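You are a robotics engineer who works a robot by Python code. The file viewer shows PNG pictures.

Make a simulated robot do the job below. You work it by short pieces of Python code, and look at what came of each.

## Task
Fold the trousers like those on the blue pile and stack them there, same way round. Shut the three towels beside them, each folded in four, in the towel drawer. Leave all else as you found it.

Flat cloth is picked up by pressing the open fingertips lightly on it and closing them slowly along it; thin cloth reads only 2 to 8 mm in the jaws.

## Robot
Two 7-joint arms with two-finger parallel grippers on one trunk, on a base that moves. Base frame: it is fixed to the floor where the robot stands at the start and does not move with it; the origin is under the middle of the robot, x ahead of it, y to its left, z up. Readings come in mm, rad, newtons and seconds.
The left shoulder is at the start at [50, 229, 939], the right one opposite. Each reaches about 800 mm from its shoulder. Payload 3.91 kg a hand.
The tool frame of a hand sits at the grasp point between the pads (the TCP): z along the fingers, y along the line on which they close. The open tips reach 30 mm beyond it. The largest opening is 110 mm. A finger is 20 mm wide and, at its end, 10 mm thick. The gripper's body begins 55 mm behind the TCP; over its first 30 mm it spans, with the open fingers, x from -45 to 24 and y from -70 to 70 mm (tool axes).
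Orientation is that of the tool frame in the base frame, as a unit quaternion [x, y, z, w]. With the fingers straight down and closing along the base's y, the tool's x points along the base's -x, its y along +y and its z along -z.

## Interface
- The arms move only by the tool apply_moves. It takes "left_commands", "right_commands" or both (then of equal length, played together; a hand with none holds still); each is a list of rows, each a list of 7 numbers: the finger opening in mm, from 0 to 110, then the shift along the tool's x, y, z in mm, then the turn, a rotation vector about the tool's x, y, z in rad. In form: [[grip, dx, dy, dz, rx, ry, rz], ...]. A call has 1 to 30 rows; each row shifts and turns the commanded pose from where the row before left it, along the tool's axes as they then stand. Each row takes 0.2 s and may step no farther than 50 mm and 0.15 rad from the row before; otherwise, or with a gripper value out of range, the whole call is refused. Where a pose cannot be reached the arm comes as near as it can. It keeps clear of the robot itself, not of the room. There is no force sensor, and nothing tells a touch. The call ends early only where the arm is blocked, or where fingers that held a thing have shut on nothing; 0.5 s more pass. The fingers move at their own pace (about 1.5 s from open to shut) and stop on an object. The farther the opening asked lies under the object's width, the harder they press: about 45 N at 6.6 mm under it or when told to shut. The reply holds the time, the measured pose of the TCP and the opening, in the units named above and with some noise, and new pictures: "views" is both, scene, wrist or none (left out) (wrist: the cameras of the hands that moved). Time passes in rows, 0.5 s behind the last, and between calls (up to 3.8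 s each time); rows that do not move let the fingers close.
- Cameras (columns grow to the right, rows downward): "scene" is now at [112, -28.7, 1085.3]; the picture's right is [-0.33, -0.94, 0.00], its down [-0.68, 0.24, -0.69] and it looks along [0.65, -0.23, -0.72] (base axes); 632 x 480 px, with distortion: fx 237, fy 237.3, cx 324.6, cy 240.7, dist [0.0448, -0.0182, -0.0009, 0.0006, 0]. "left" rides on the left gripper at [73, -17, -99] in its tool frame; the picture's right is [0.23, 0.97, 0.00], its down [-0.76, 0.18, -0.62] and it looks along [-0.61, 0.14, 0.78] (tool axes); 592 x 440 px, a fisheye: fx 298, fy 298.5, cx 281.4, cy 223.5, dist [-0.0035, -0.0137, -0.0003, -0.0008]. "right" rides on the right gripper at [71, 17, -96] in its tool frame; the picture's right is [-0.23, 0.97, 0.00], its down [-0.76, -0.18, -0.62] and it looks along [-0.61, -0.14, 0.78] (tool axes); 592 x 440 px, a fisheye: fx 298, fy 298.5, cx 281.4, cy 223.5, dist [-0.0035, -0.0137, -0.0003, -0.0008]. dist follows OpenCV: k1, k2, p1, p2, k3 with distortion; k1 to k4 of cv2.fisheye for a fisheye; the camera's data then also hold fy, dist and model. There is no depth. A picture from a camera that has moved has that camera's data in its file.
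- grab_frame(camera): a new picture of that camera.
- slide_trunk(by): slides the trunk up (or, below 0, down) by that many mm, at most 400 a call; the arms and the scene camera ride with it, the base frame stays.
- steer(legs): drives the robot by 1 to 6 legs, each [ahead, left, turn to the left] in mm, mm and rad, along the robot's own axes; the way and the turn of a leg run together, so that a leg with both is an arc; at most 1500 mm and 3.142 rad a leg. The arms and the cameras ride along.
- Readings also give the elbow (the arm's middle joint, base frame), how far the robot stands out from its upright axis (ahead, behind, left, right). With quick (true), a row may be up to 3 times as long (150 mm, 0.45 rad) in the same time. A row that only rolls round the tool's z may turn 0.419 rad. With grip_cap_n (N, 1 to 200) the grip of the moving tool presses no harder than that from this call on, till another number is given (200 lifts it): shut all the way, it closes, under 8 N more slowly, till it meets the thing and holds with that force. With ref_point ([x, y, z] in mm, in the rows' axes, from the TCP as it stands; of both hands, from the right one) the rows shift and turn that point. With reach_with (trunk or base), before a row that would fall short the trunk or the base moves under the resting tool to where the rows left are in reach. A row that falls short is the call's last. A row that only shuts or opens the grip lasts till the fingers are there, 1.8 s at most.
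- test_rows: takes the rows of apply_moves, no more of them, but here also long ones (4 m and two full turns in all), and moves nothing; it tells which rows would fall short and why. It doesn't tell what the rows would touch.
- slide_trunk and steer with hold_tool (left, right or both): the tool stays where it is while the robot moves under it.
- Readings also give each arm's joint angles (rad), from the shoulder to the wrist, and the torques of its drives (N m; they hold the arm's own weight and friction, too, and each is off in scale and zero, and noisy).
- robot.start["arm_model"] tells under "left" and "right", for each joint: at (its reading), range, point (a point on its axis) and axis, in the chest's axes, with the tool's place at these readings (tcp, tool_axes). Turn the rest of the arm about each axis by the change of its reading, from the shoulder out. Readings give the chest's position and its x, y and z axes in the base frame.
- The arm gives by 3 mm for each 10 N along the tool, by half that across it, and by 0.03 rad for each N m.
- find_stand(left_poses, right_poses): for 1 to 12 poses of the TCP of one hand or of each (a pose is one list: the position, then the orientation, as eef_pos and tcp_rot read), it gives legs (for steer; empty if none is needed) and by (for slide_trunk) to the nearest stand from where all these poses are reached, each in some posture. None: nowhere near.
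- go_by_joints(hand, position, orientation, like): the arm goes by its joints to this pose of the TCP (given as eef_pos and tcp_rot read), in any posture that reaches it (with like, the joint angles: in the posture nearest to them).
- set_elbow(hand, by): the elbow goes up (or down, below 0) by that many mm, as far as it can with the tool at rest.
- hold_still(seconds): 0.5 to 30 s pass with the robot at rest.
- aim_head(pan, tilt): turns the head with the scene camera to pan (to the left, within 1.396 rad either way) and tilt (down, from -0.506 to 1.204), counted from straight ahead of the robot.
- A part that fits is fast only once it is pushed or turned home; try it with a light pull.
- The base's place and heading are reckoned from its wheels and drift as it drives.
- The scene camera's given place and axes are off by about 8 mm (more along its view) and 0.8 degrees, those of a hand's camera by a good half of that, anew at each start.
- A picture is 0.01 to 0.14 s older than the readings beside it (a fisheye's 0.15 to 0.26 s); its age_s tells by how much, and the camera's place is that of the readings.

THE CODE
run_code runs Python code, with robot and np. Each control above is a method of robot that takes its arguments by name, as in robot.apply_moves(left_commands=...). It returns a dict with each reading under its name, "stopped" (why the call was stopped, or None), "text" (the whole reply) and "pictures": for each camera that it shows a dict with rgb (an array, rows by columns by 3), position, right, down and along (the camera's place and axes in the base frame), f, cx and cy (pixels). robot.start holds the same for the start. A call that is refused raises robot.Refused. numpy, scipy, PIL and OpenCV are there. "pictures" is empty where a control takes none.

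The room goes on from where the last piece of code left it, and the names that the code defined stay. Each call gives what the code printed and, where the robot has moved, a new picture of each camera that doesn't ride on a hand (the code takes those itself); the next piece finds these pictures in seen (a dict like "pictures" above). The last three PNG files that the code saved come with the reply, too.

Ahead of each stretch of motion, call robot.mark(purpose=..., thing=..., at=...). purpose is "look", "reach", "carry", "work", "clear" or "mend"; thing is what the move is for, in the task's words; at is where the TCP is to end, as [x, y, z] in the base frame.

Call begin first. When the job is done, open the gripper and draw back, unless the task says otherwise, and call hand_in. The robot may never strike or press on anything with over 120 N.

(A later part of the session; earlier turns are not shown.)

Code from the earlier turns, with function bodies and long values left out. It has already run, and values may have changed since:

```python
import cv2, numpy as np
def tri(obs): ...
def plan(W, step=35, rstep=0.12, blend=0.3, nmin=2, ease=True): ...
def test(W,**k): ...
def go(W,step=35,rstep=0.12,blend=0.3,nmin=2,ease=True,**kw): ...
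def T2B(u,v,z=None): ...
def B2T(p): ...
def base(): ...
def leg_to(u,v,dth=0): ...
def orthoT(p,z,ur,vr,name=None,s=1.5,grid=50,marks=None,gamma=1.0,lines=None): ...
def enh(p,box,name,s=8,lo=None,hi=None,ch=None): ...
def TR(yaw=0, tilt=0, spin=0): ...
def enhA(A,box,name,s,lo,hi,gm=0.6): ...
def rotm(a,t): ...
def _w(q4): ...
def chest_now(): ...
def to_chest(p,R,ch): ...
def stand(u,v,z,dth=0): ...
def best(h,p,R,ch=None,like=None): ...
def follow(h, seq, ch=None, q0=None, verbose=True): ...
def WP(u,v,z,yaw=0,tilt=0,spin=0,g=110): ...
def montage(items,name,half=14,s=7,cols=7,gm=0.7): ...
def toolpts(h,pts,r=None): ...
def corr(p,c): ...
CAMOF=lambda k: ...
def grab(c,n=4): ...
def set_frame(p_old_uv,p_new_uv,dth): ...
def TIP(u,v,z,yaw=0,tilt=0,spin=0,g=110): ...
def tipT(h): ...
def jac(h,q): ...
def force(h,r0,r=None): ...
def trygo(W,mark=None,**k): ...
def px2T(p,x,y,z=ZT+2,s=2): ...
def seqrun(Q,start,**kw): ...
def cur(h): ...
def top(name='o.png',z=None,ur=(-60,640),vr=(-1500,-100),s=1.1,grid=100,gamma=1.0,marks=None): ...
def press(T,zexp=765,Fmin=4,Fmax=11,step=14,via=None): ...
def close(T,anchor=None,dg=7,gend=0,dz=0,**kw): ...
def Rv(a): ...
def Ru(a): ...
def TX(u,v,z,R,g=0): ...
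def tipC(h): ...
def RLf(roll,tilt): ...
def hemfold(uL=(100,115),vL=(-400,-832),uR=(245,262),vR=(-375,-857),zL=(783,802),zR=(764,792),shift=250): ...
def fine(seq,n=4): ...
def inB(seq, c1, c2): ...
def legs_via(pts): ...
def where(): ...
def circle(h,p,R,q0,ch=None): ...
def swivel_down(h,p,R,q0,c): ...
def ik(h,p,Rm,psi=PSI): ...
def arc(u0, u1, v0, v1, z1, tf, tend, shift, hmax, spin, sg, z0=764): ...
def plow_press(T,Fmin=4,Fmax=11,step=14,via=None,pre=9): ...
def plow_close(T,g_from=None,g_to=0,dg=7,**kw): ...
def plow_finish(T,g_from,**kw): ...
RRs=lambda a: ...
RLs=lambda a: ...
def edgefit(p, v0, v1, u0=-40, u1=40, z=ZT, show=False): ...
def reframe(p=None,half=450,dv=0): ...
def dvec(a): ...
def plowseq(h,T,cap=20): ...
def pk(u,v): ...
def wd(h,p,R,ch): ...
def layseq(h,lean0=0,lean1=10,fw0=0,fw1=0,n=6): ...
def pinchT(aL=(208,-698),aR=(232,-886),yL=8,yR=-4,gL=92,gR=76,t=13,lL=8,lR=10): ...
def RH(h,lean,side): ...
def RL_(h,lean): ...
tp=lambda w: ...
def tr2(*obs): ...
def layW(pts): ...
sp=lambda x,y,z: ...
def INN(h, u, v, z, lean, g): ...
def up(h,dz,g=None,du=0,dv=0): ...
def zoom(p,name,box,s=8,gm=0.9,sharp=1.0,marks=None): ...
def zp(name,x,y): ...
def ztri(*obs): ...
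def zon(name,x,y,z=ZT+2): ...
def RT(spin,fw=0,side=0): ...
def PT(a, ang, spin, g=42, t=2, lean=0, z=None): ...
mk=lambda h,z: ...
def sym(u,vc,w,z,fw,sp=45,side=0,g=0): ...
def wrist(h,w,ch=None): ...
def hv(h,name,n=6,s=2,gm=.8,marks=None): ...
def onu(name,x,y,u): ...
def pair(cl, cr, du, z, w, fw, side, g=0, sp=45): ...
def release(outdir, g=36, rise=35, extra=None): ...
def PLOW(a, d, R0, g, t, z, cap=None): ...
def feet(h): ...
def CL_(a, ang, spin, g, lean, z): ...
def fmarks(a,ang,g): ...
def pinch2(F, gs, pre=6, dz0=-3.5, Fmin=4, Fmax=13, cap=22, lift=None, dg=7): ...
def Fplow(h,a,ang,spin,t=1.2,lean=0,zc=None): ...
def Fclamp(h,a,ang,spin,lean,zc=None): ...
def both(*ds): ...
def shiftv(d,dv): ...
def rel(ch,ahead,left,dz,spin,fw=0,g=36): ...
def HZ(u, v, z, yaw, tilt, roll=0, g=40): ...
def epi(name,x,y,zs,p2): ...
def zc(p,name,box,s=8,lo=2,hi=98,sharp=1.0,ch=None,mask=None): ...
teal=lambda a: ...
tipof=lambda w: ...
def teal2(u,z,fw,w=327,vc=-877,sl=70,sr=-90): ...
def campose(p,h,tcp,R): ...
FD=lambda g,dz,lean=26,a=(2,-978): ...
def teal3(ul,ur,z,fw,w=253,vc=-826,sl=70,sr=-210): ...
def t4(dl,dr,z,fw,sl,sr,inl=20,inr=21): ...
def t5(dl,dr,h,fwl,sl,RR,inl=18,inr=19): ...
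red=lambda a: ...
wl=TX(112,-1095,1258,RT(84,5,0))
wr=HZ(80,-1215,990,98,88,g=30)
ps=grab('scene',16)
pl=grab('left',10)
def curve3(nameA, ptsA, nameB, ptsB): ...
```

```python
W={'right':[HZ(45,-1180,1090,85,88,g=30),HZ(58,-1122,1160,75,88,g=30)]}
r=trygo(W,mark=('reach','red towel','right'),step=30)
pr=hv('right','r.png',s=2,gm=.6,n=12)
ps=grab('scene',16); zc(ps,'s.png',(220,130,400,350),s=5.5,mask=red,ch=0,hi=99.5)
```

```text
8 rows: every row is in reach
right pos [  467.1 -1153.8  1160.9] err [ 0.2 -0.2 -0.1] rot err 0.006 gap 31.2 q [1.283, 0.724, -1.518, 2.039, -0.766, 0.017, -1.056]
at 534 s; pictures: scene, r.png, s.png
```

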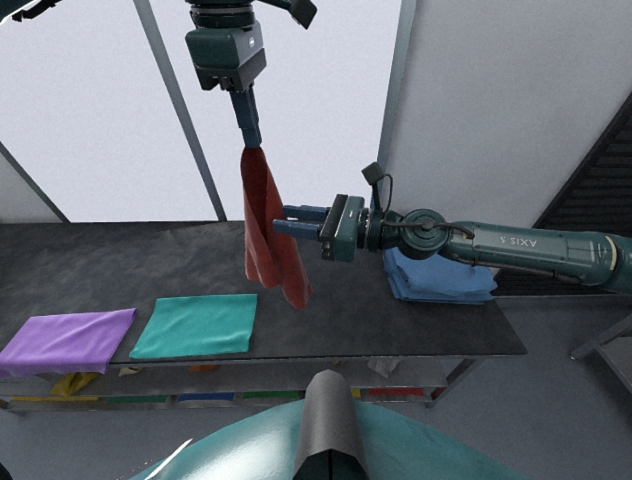

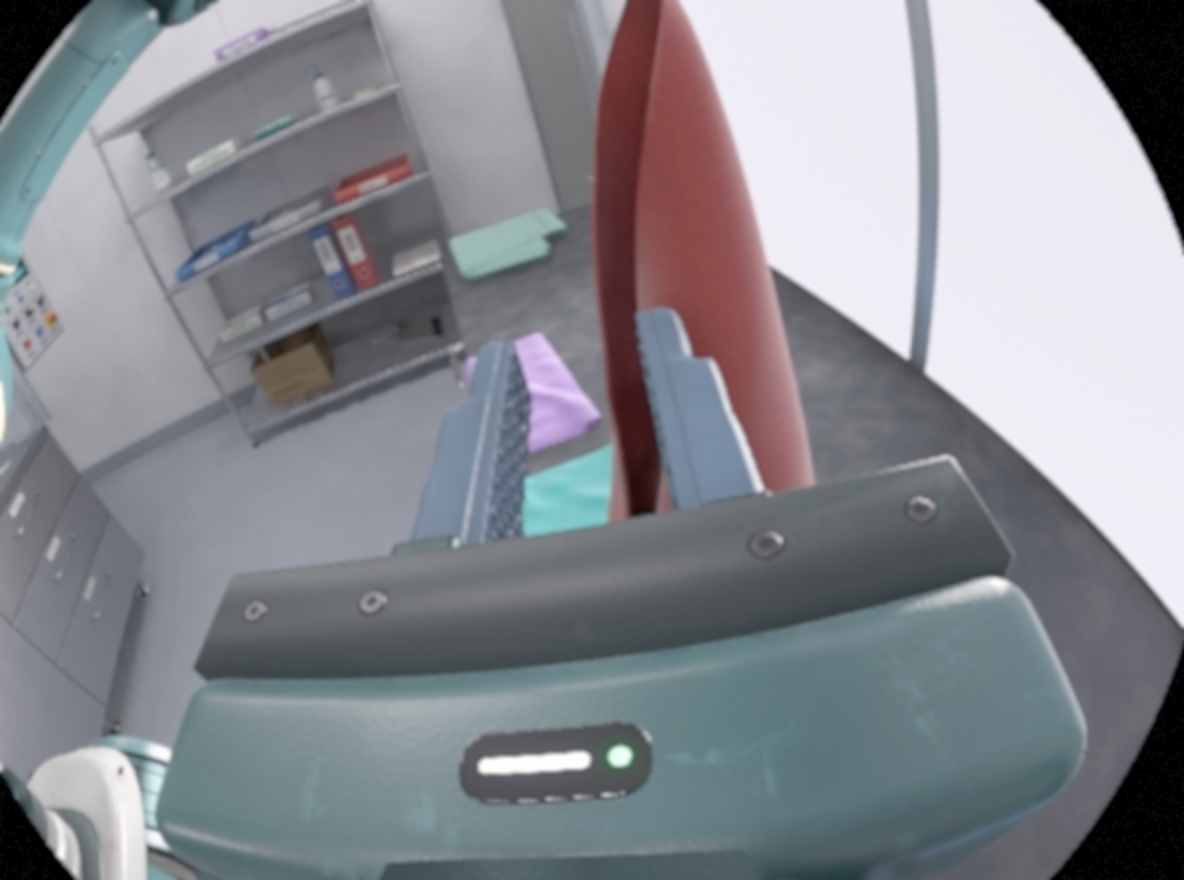

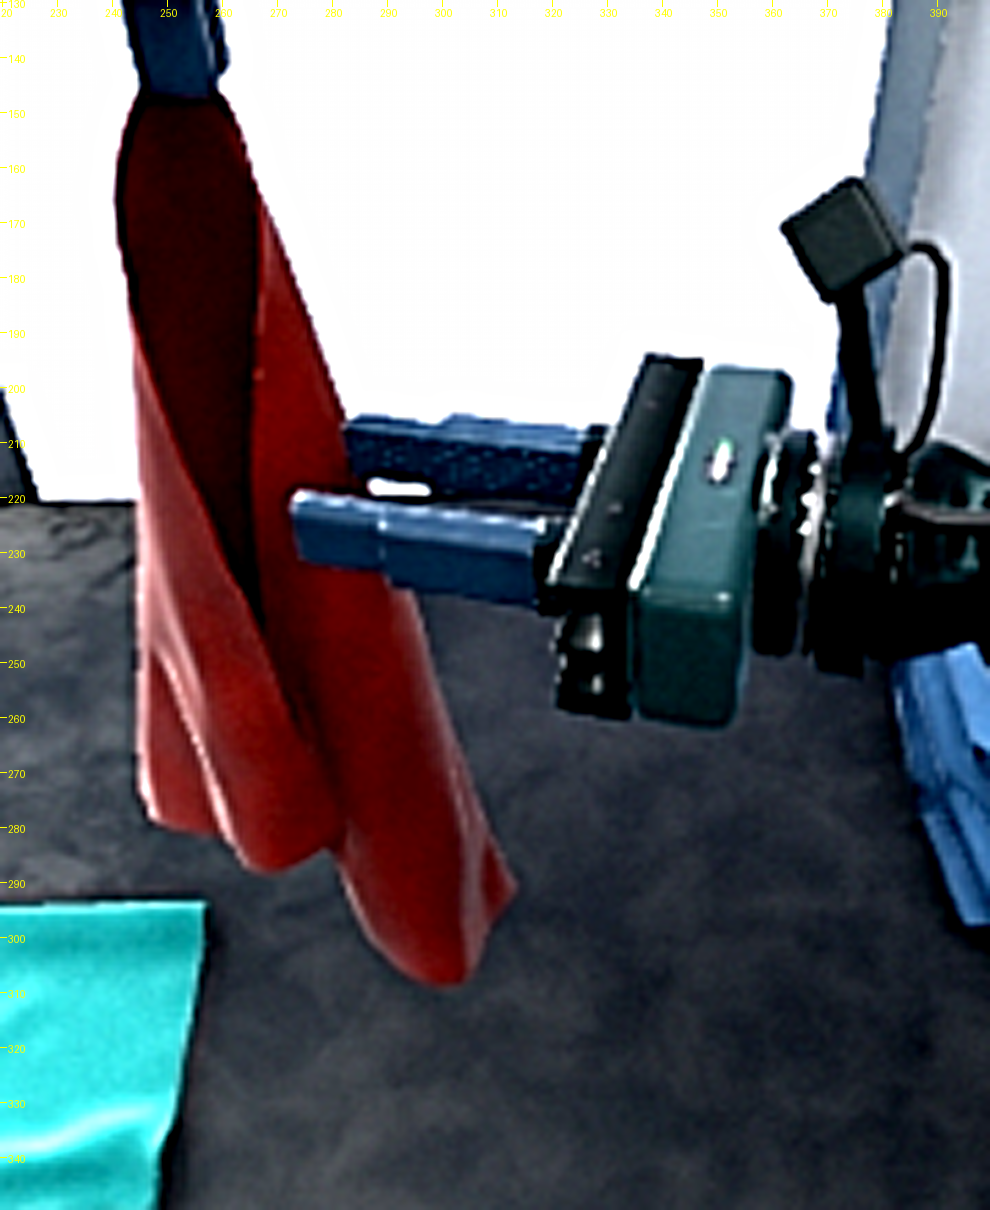

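```python
print('outer'); curve3('s.png',[(135,330),(185,450),(225,540),(262,615)],'r.png',[(600,100),(596,200),(598,290),(607,370),(620,450),(630,515)])
print('inner'); curve3('s.png',[(262,220),(255,350),(250,480),(255,570)],'r.png',[(660,20),(648,110),(638,200),(637,290),(645,380),(660,460),(658,515)])
```

```text
outer
(135, 330) -> [   88.1 -1070.3  1195. ] [597. 165.] res 0.0
(185, 450) -> [   76.8 -1079.7  1160.1] [598. 279.] res 0.1
(225, 540) -> [   70.9 -1087.1  1129.2] [607. 373.] res 0.1
(262, 615) -> [   67.1 -1094.5  1100. ] [620. 452.] res 0.1
inner
(262, 220) -> [   96.2 -1111.3  1225.1] [653.  72.] res 0.2
(255, 350) -> [   87.  -1104.4  1188.8] [638. 206.] res 0.3
(250, 480) -> [   82.7 -1095.7  1144. ] [641. 335.] res 0.0
(255, 570) -> [   82.2 -1090.9  1106.8] [652. 418.] res 0.2
at 534 s; pictures: none, as the robot has not moved
```

```python
def HP(u,v,z,yaw,g=30,back=0,tilt=90):
    d=np.array(dvec(yaw)); n=np.array([-d[1],d[0]]); c=np.array([u,v])+n*g/2-d*back
    return HZ(c[0],c[1],z,yaw,tilt,g=g)
W={'right':[HP(90,-1066.5,1170,60,back=42),HP(90,-1066.5,1170,60)]}
r=trygo(W,mark=('reach','red towel','right'),step=12,rstep=0.08,blend=0.2)
pr=hv('right','r.png',s=2,gm=.6,n=10)
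ps=grab('scene',10); zc(ps,'s.png',(220,130,400,350),s=5,mask=red,ch=0,hi=99.5)
```

```text
8 rows: every row is in reach
right pos [  493.  -1092.2  1169.5] err [ 0.7 -0.6 -0.5] rot err 0.004 gap 31.2 q [1.543, 0.443, -1.815, 2.032, -0.492, -0.571, -1.159]
at 538 s; pictures: scene, r.png, s.png
```

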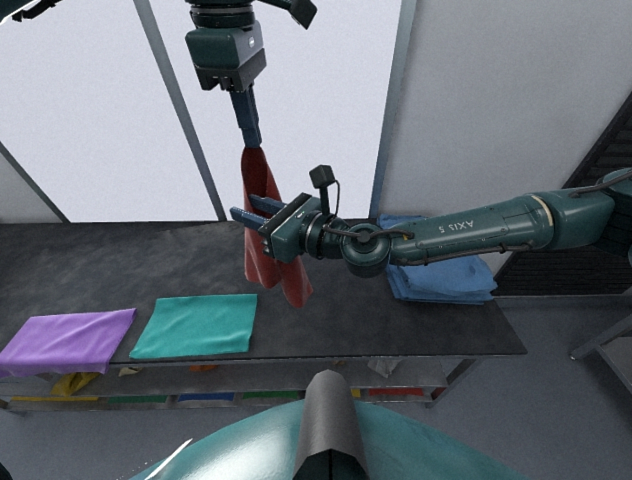

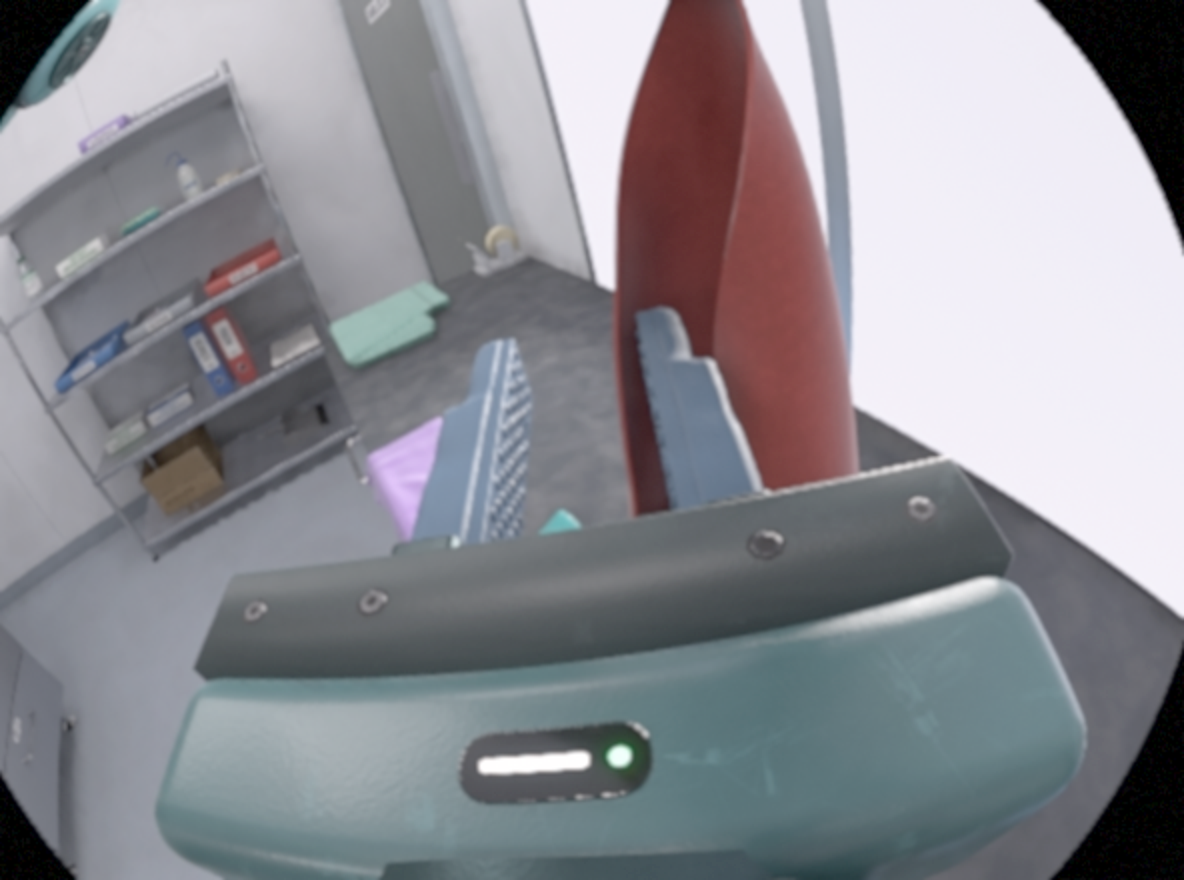

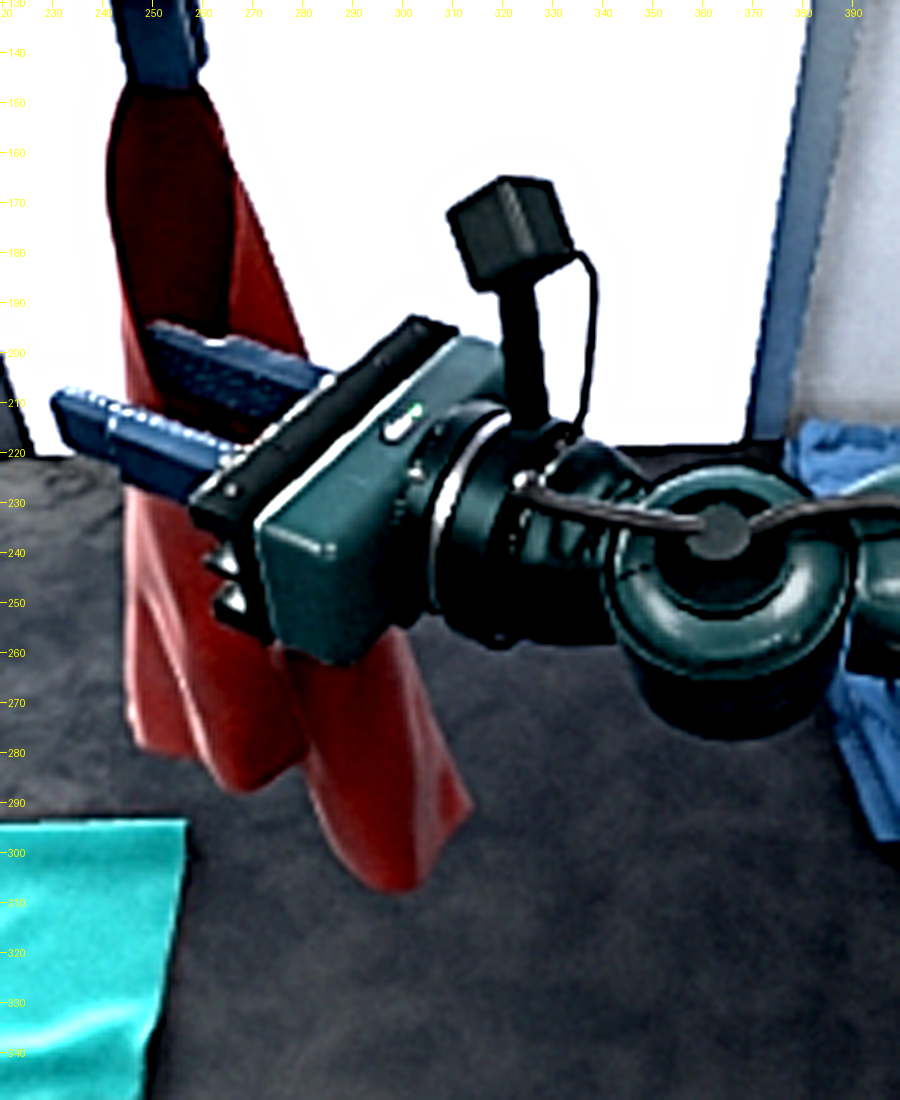

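```python
W={'right':[HP(72,-1069,1115,72),HP(59,-1081,1062,80),HP(52,-1085,1025,84)]}
r=trygo(W,mark=('reach','red towel','right'),step=14,rstep=0.08)
pr=hv('right','r.png',s=2,gm=.6,n=10)
ps=grab('scene',10); zc(ps,'s.png',(220,200,380,330),s=7,mask=red,ch=0,hi=99.5)
```

```text
12 rows: every row is in reach
right pos [  458.7 -1113.9  1025.2] err [-0.2 -0.6  0.2] rot err 0.005 gap 31.2 q [0.59, 0.445, -1.045, 1.714, -0.981, 0.501, -1.415]
at 544 s; pictures: scene, r.png, s.png
```

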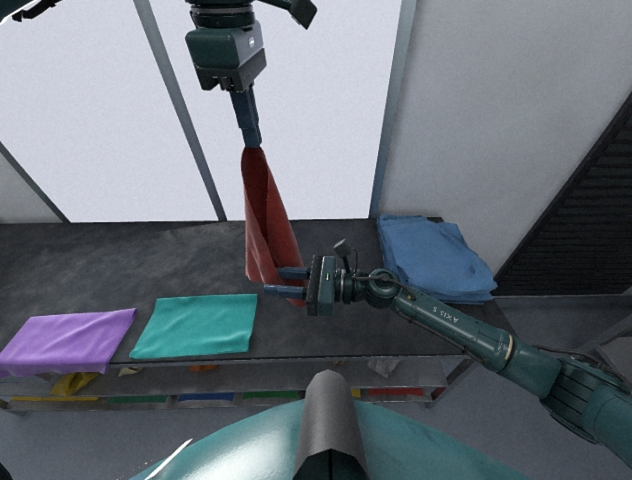

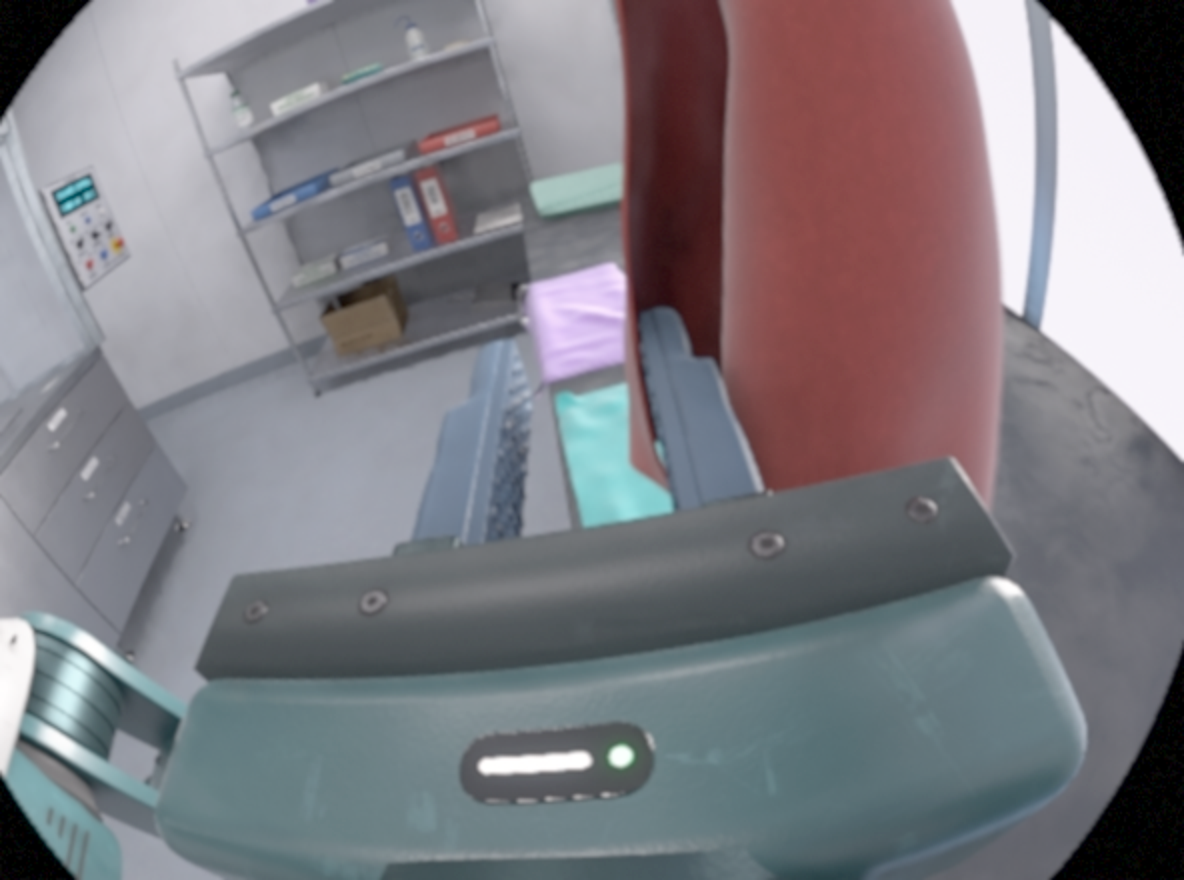

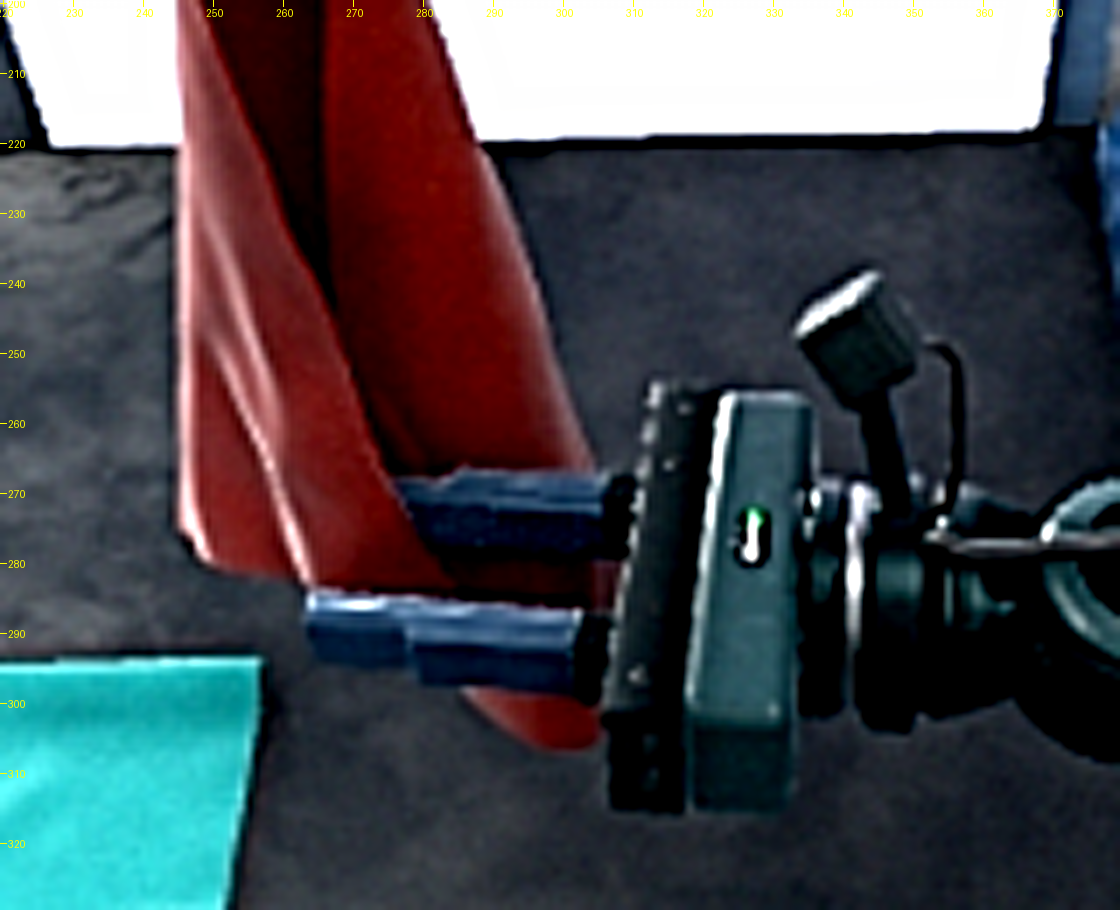

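```python
curve3('s.png',[(390,480),(420,535),(450,580)],'r.png',[(628,200),(635,300),(640,370),(655,440),(672,492)])
W={'right':[HP(49,-1095,995,85)]}
r=trygo(W,mark=('reach','red towel','right'),step=12,rstep=0.08)
pr=grab('right',12); zoom(pr,'r.png',(230,110,400,270),s=6,gm=0.6)
ps=grab('scene',12); zc(ps,'s.png',(240,250,330,315),s=12,mask=red,ch=0,hi=99.5)
```

```text
(390, 480) -> [   50.5 -1103.5  1044.5] [636. 307.] res 0.0
(420, 535) -> [   48.2 -1109.3  1023.2] [647. 403.] res 0.0
(450, 580) -> [   49.4 -1115.   1000.8] [671. 489.] res 0.0
4 rows: every row is in reach
right pos [  454.9 -1122.8   994.4] err [ 0.6  0.1 -0.6] rot err 0.003 gap 31.2 q [0.517, 0.429, -0.995, 1.641, -0.939, 0.599, -1.538]
at 545 s; pictures: scene, r.png, s.png
```

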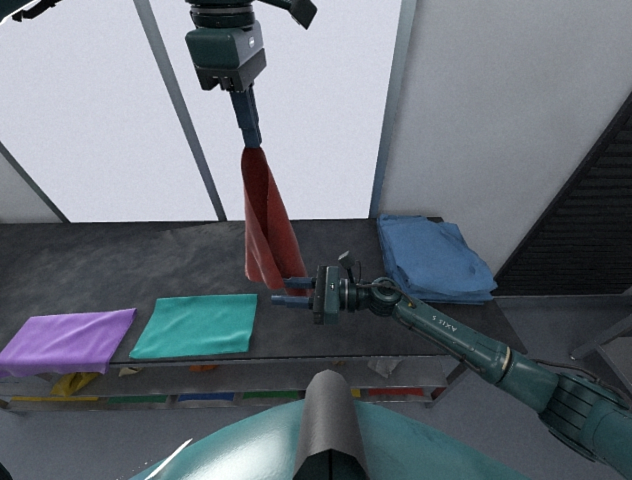

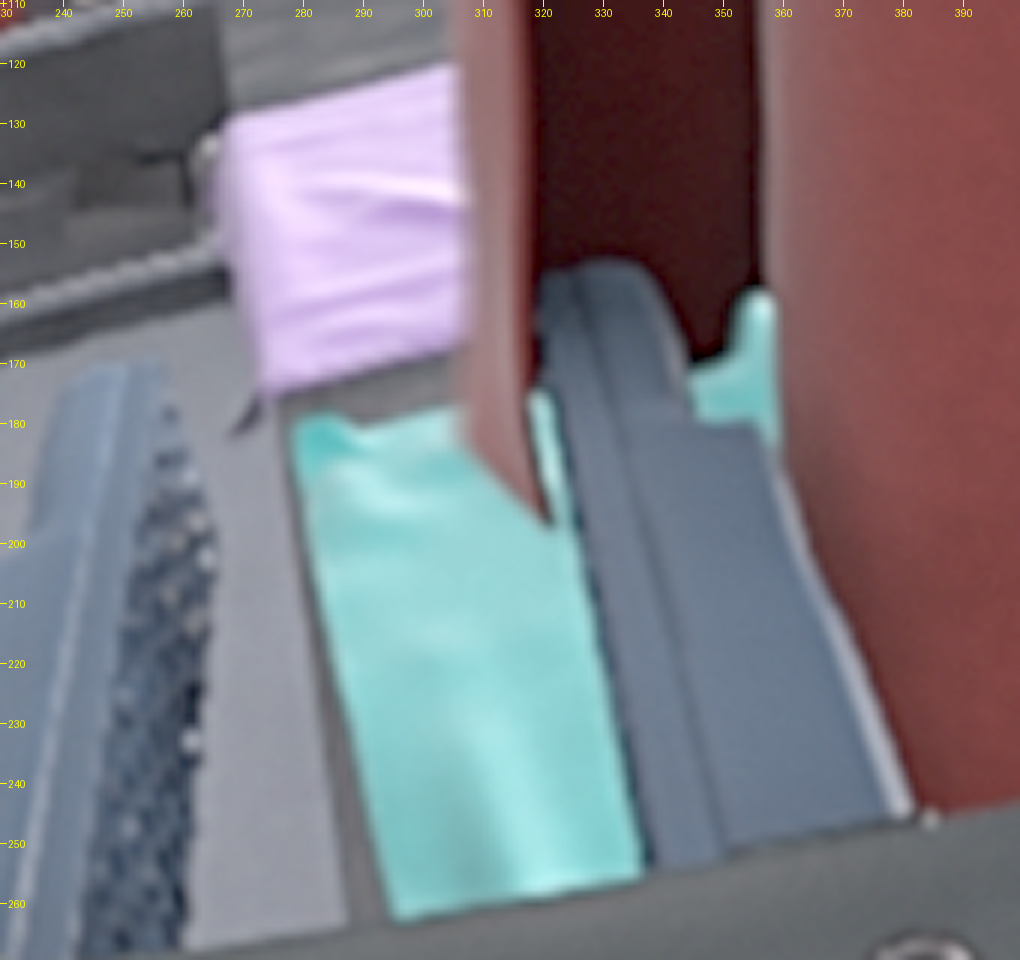

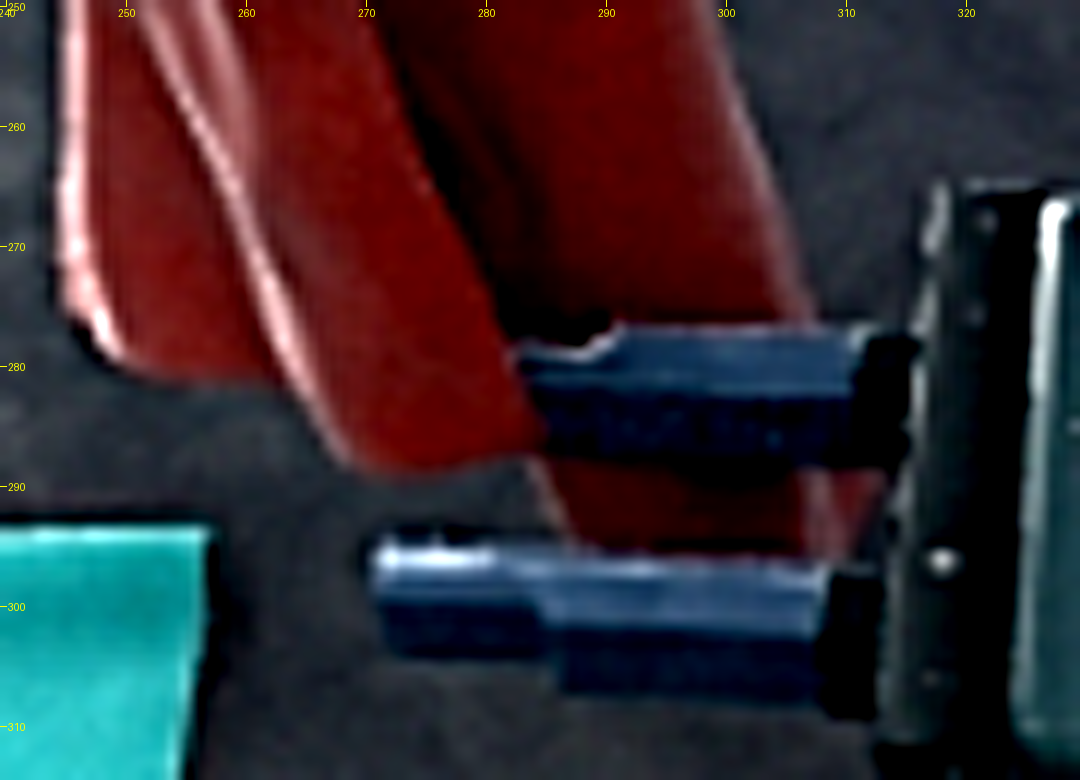

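```python
print(ztri(('r.png',555,531),('s.png',548,450)),tipC('right'))
seq=[HP(48,-1095,996,85,g=g) for g in (24,17,10,3)]+[HP(48,-1095,996,85,g=3)[:2]+(0,)]*2
r=seqrun({'right':seq},{'right':cur('right')})
print(r['right_finger_gap'],r['left_finger_gap'],r['right_joint angles'])
pr=hv('right','r.png',s=1.5,gm=.6,n=6)
```

```text
(array([   44.9, -1117. ,   992.8]), [[-1.4, 2.2], [-0.2, -0.5]]) [   34.6 -1093.5   994.5]
2.0 1.6 [0.538, 0.412, -0.981, 1.595, -0.927, 0.628, -1.543]
at 548 s; pictures: scene, r.png
```

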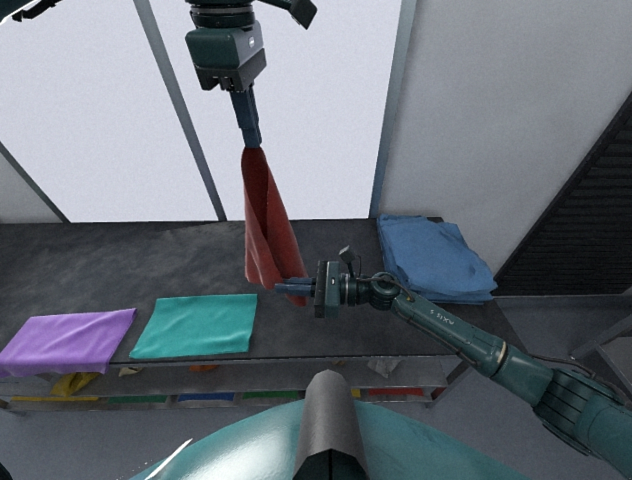

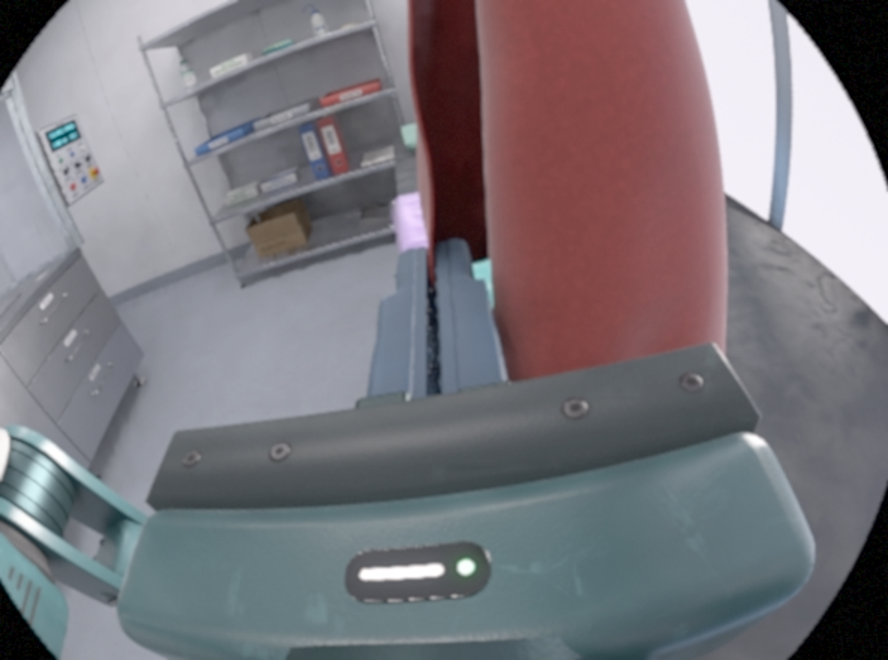

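```python
W={'left':[TX(90,-1085,1255,RT(130,5,0)),TX(40,-1070,1225,RT(185,5,0)),TX(-25,-1055,1150,RT(228,5,0))],
   'right':[HZ(25,-1170,1030,82,68,g=0),HZ(0,-1262,1085,85,35,g=0),TX(-25,-1318,1150,RT(-90,5,0))]}
Q=plan(W,step=35,rstep=0.12); print([int(np.linalg.norm(tipof(a)-tipof(b))) for a,b in zip(Q['left'],Q['right'])])
r=trygo(W,mark=('work','red towel','right'),step=35,rstep=0.12)
print(tipC('left'),tipC('right'))
```

```text
[267, 262, 258, 255, 252, 249, 246, 243, 240, 237, 235, 234, 235, 235, 236, 236, 236, 237, 241, 248, 257, 263]
22 rows: every row is in reach
left pos [  410.7 -1042.6  1178.7] err [-0.3  0.8 -1.2] rot err 0.008 gap 1.6 q [2.367, 0.728, -2.007, 2.19, -1.108, 1.351, 2.149]
right pos [  356.3 -1300.8  1179.7] err [ 0.6 -0.2 -0.2] rot err 0.002 gap 2.0 q [1.895, 0.7, -1.492, 2.136, -1.295, 1.665, -0.14]
[  -25.4 -1054.1  1148.8] [  -24.3 -1318.1  1149.8]
at 552 s; pictures: scene
```

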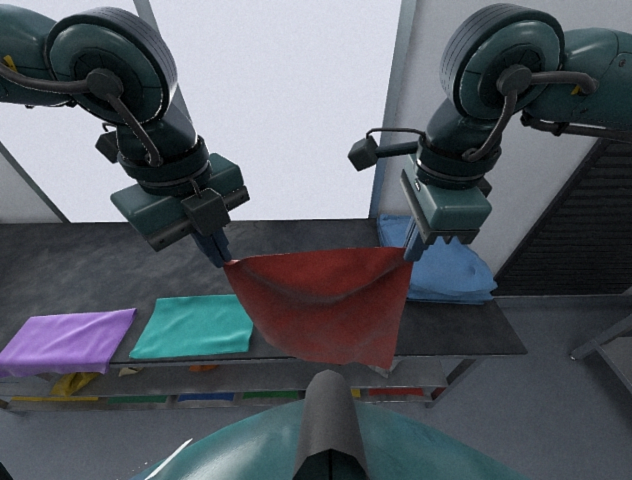

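```python
ps=grab('scene',10); zoom(ps,'s.png',(190,210,470,390),s=5,gm=0.6)
pl=hv('left','l.png',s=2,gm=1.0); pr=hv('right','r.png',s=2,gm=1.0)
```

```text
at 555 s; pictures: s.png, l.png, r.png
```

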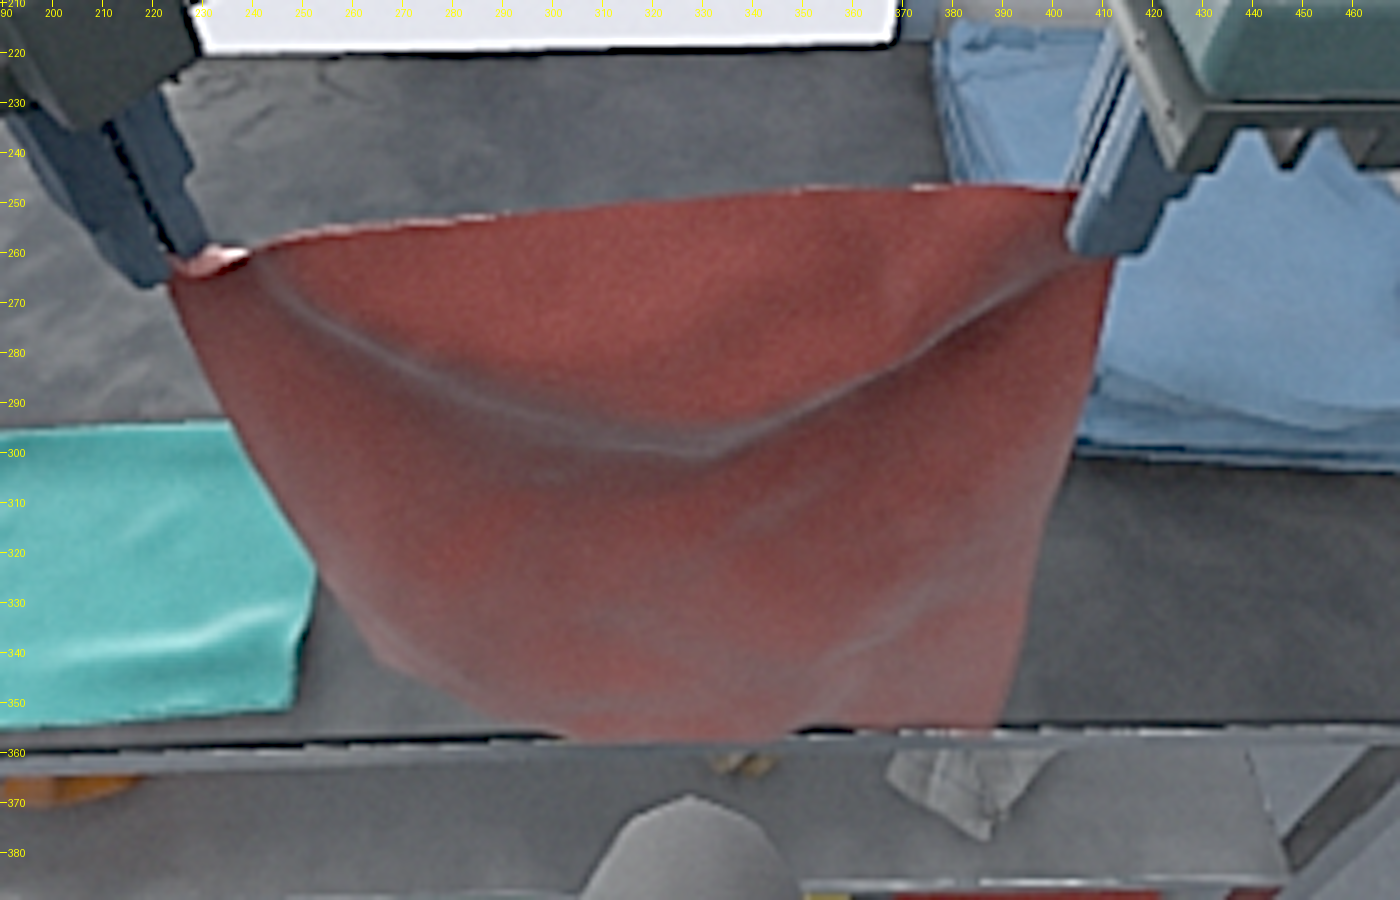

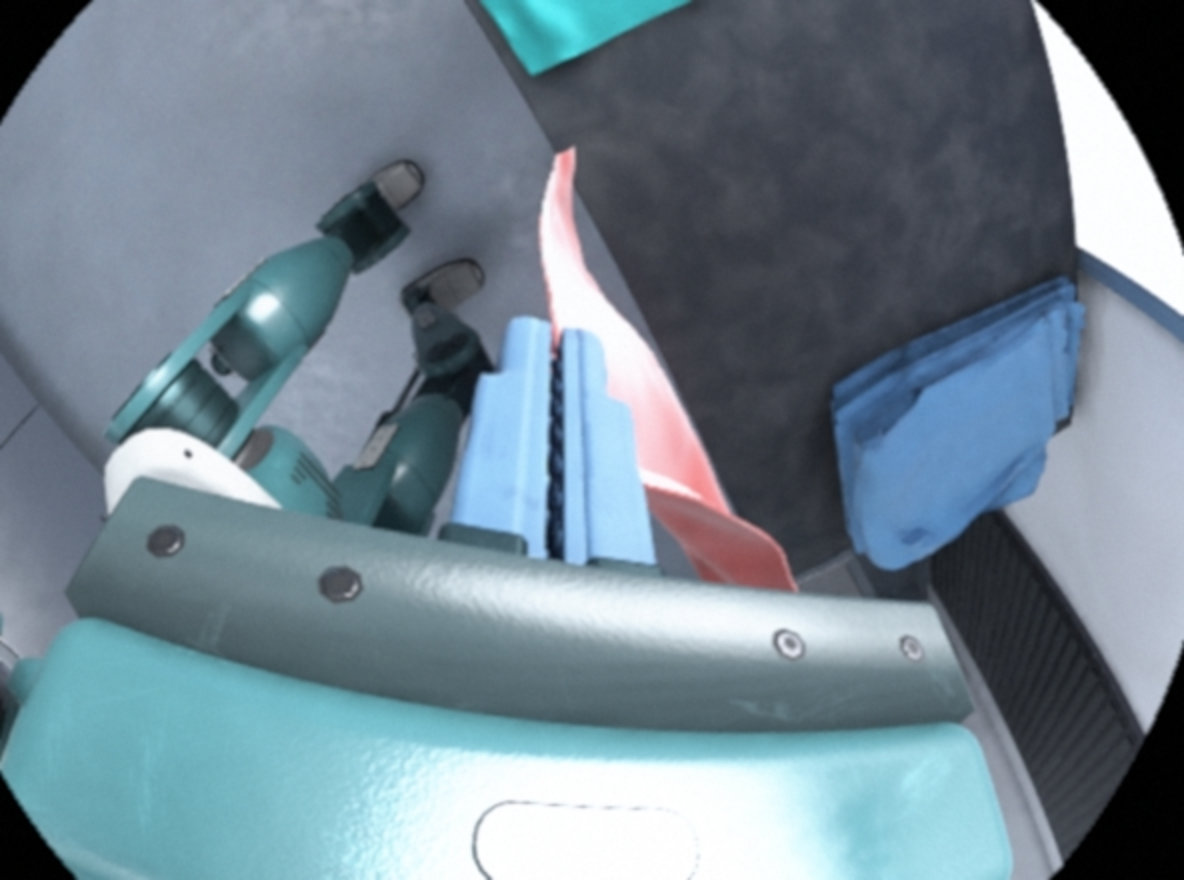

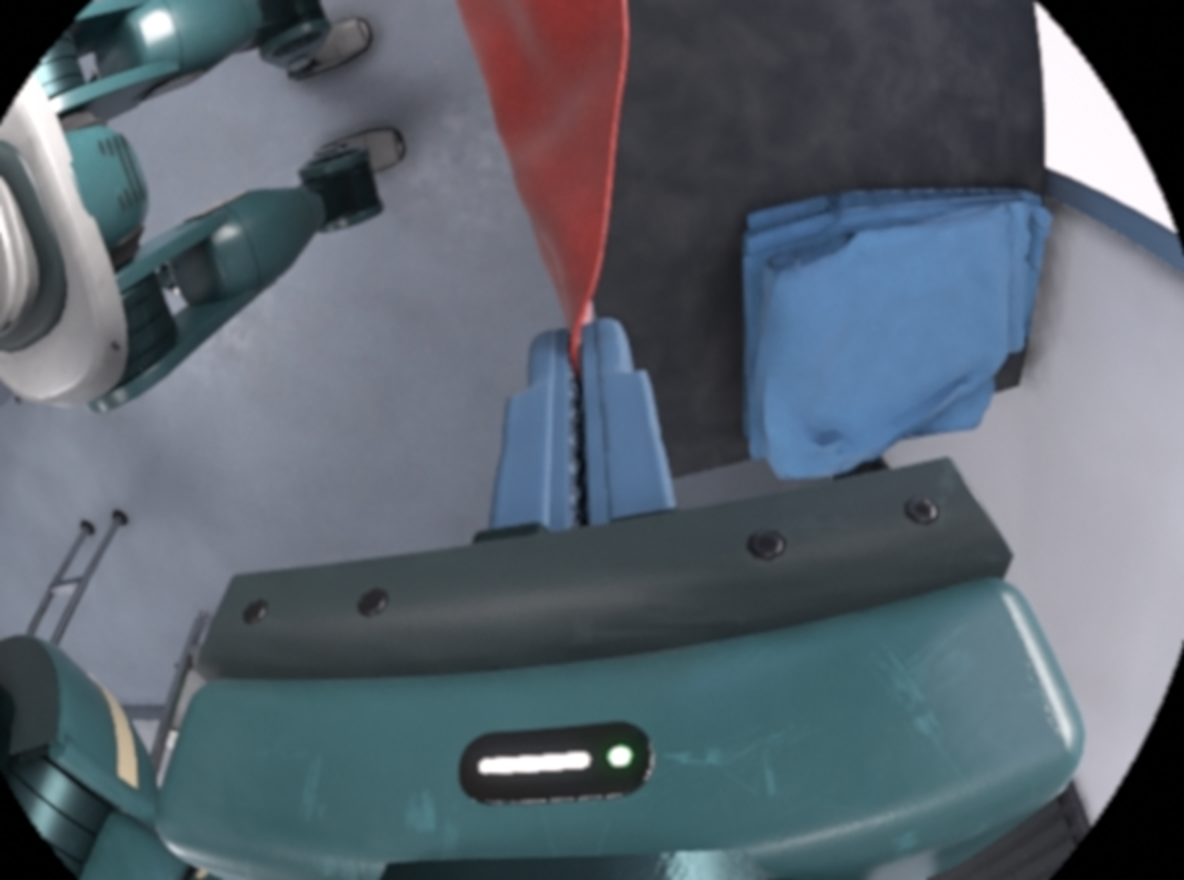

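```python
print(ztri(('s.png',378,660),('l.png',575,148)),onu('s.png',997,730,-15),onu('s.png',997,730,-25))
def red3(ul,ur,z,fw,w=277,vc=-1188,sl=232,sr=-90): return {'left':TX(ul,vc+w/2,z,RT(sl,fw,0)),'right':TX(ur,vc-w/2,z,RT(sr,fw,0))}
W=both(red3(-62,-62,1115,5),red3(-62,-62,965,5),red3(-12,-12,885,8),red3(125,125,868,12),red3(235,235,903,16))
r=trygo(W,mark=('work','red towel'),step=28)
if r is not None:
    print(r['left_finger_gap'],r['right_finger_gap'],where(),tipC('left'),tipC('right'))
    pl=hv('left','l.png',s=1.5,gm=.8); pr=hv('right','r.png',s=1.5,gm=.8)
    ps=grab('scene',10); zoom(ps,'s.png',(210,220,450,390),s=6,gm=0.7)
```

```text
(array([   13.1, -1056.3,   823.6]), [[1.5, -1.4], [-2.8, -1.0]]) [  -15.  -1354.8   788.5] [  -25.  -1348.1   813.8]
21 rows: every row is in reach
left pos [  660.8 -1090.9   931. ] err [-0.   0.6 -0.8] rot err 0.004 gap 1.6 q [1.529, 0.422, -1.962, 1.232, -1.71, 0.997, 1.84]
right pos [  603.2 -1362.4   931.5] err [ 0.6 -0.1 -0.3] rot err 0.002 gap 2.0 q [1.422, 0.356, -1.772, 1.154, -1.82, 1.094, -0.695]
1.6 2.0 [ -375.4 -1190.6    -1.5  1247.3] [  234.9 -1048.9   902.2] [  235.6 -1326.4   902.7]
at 561 s; pictures: scene, l.png, r.png, s.png
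```

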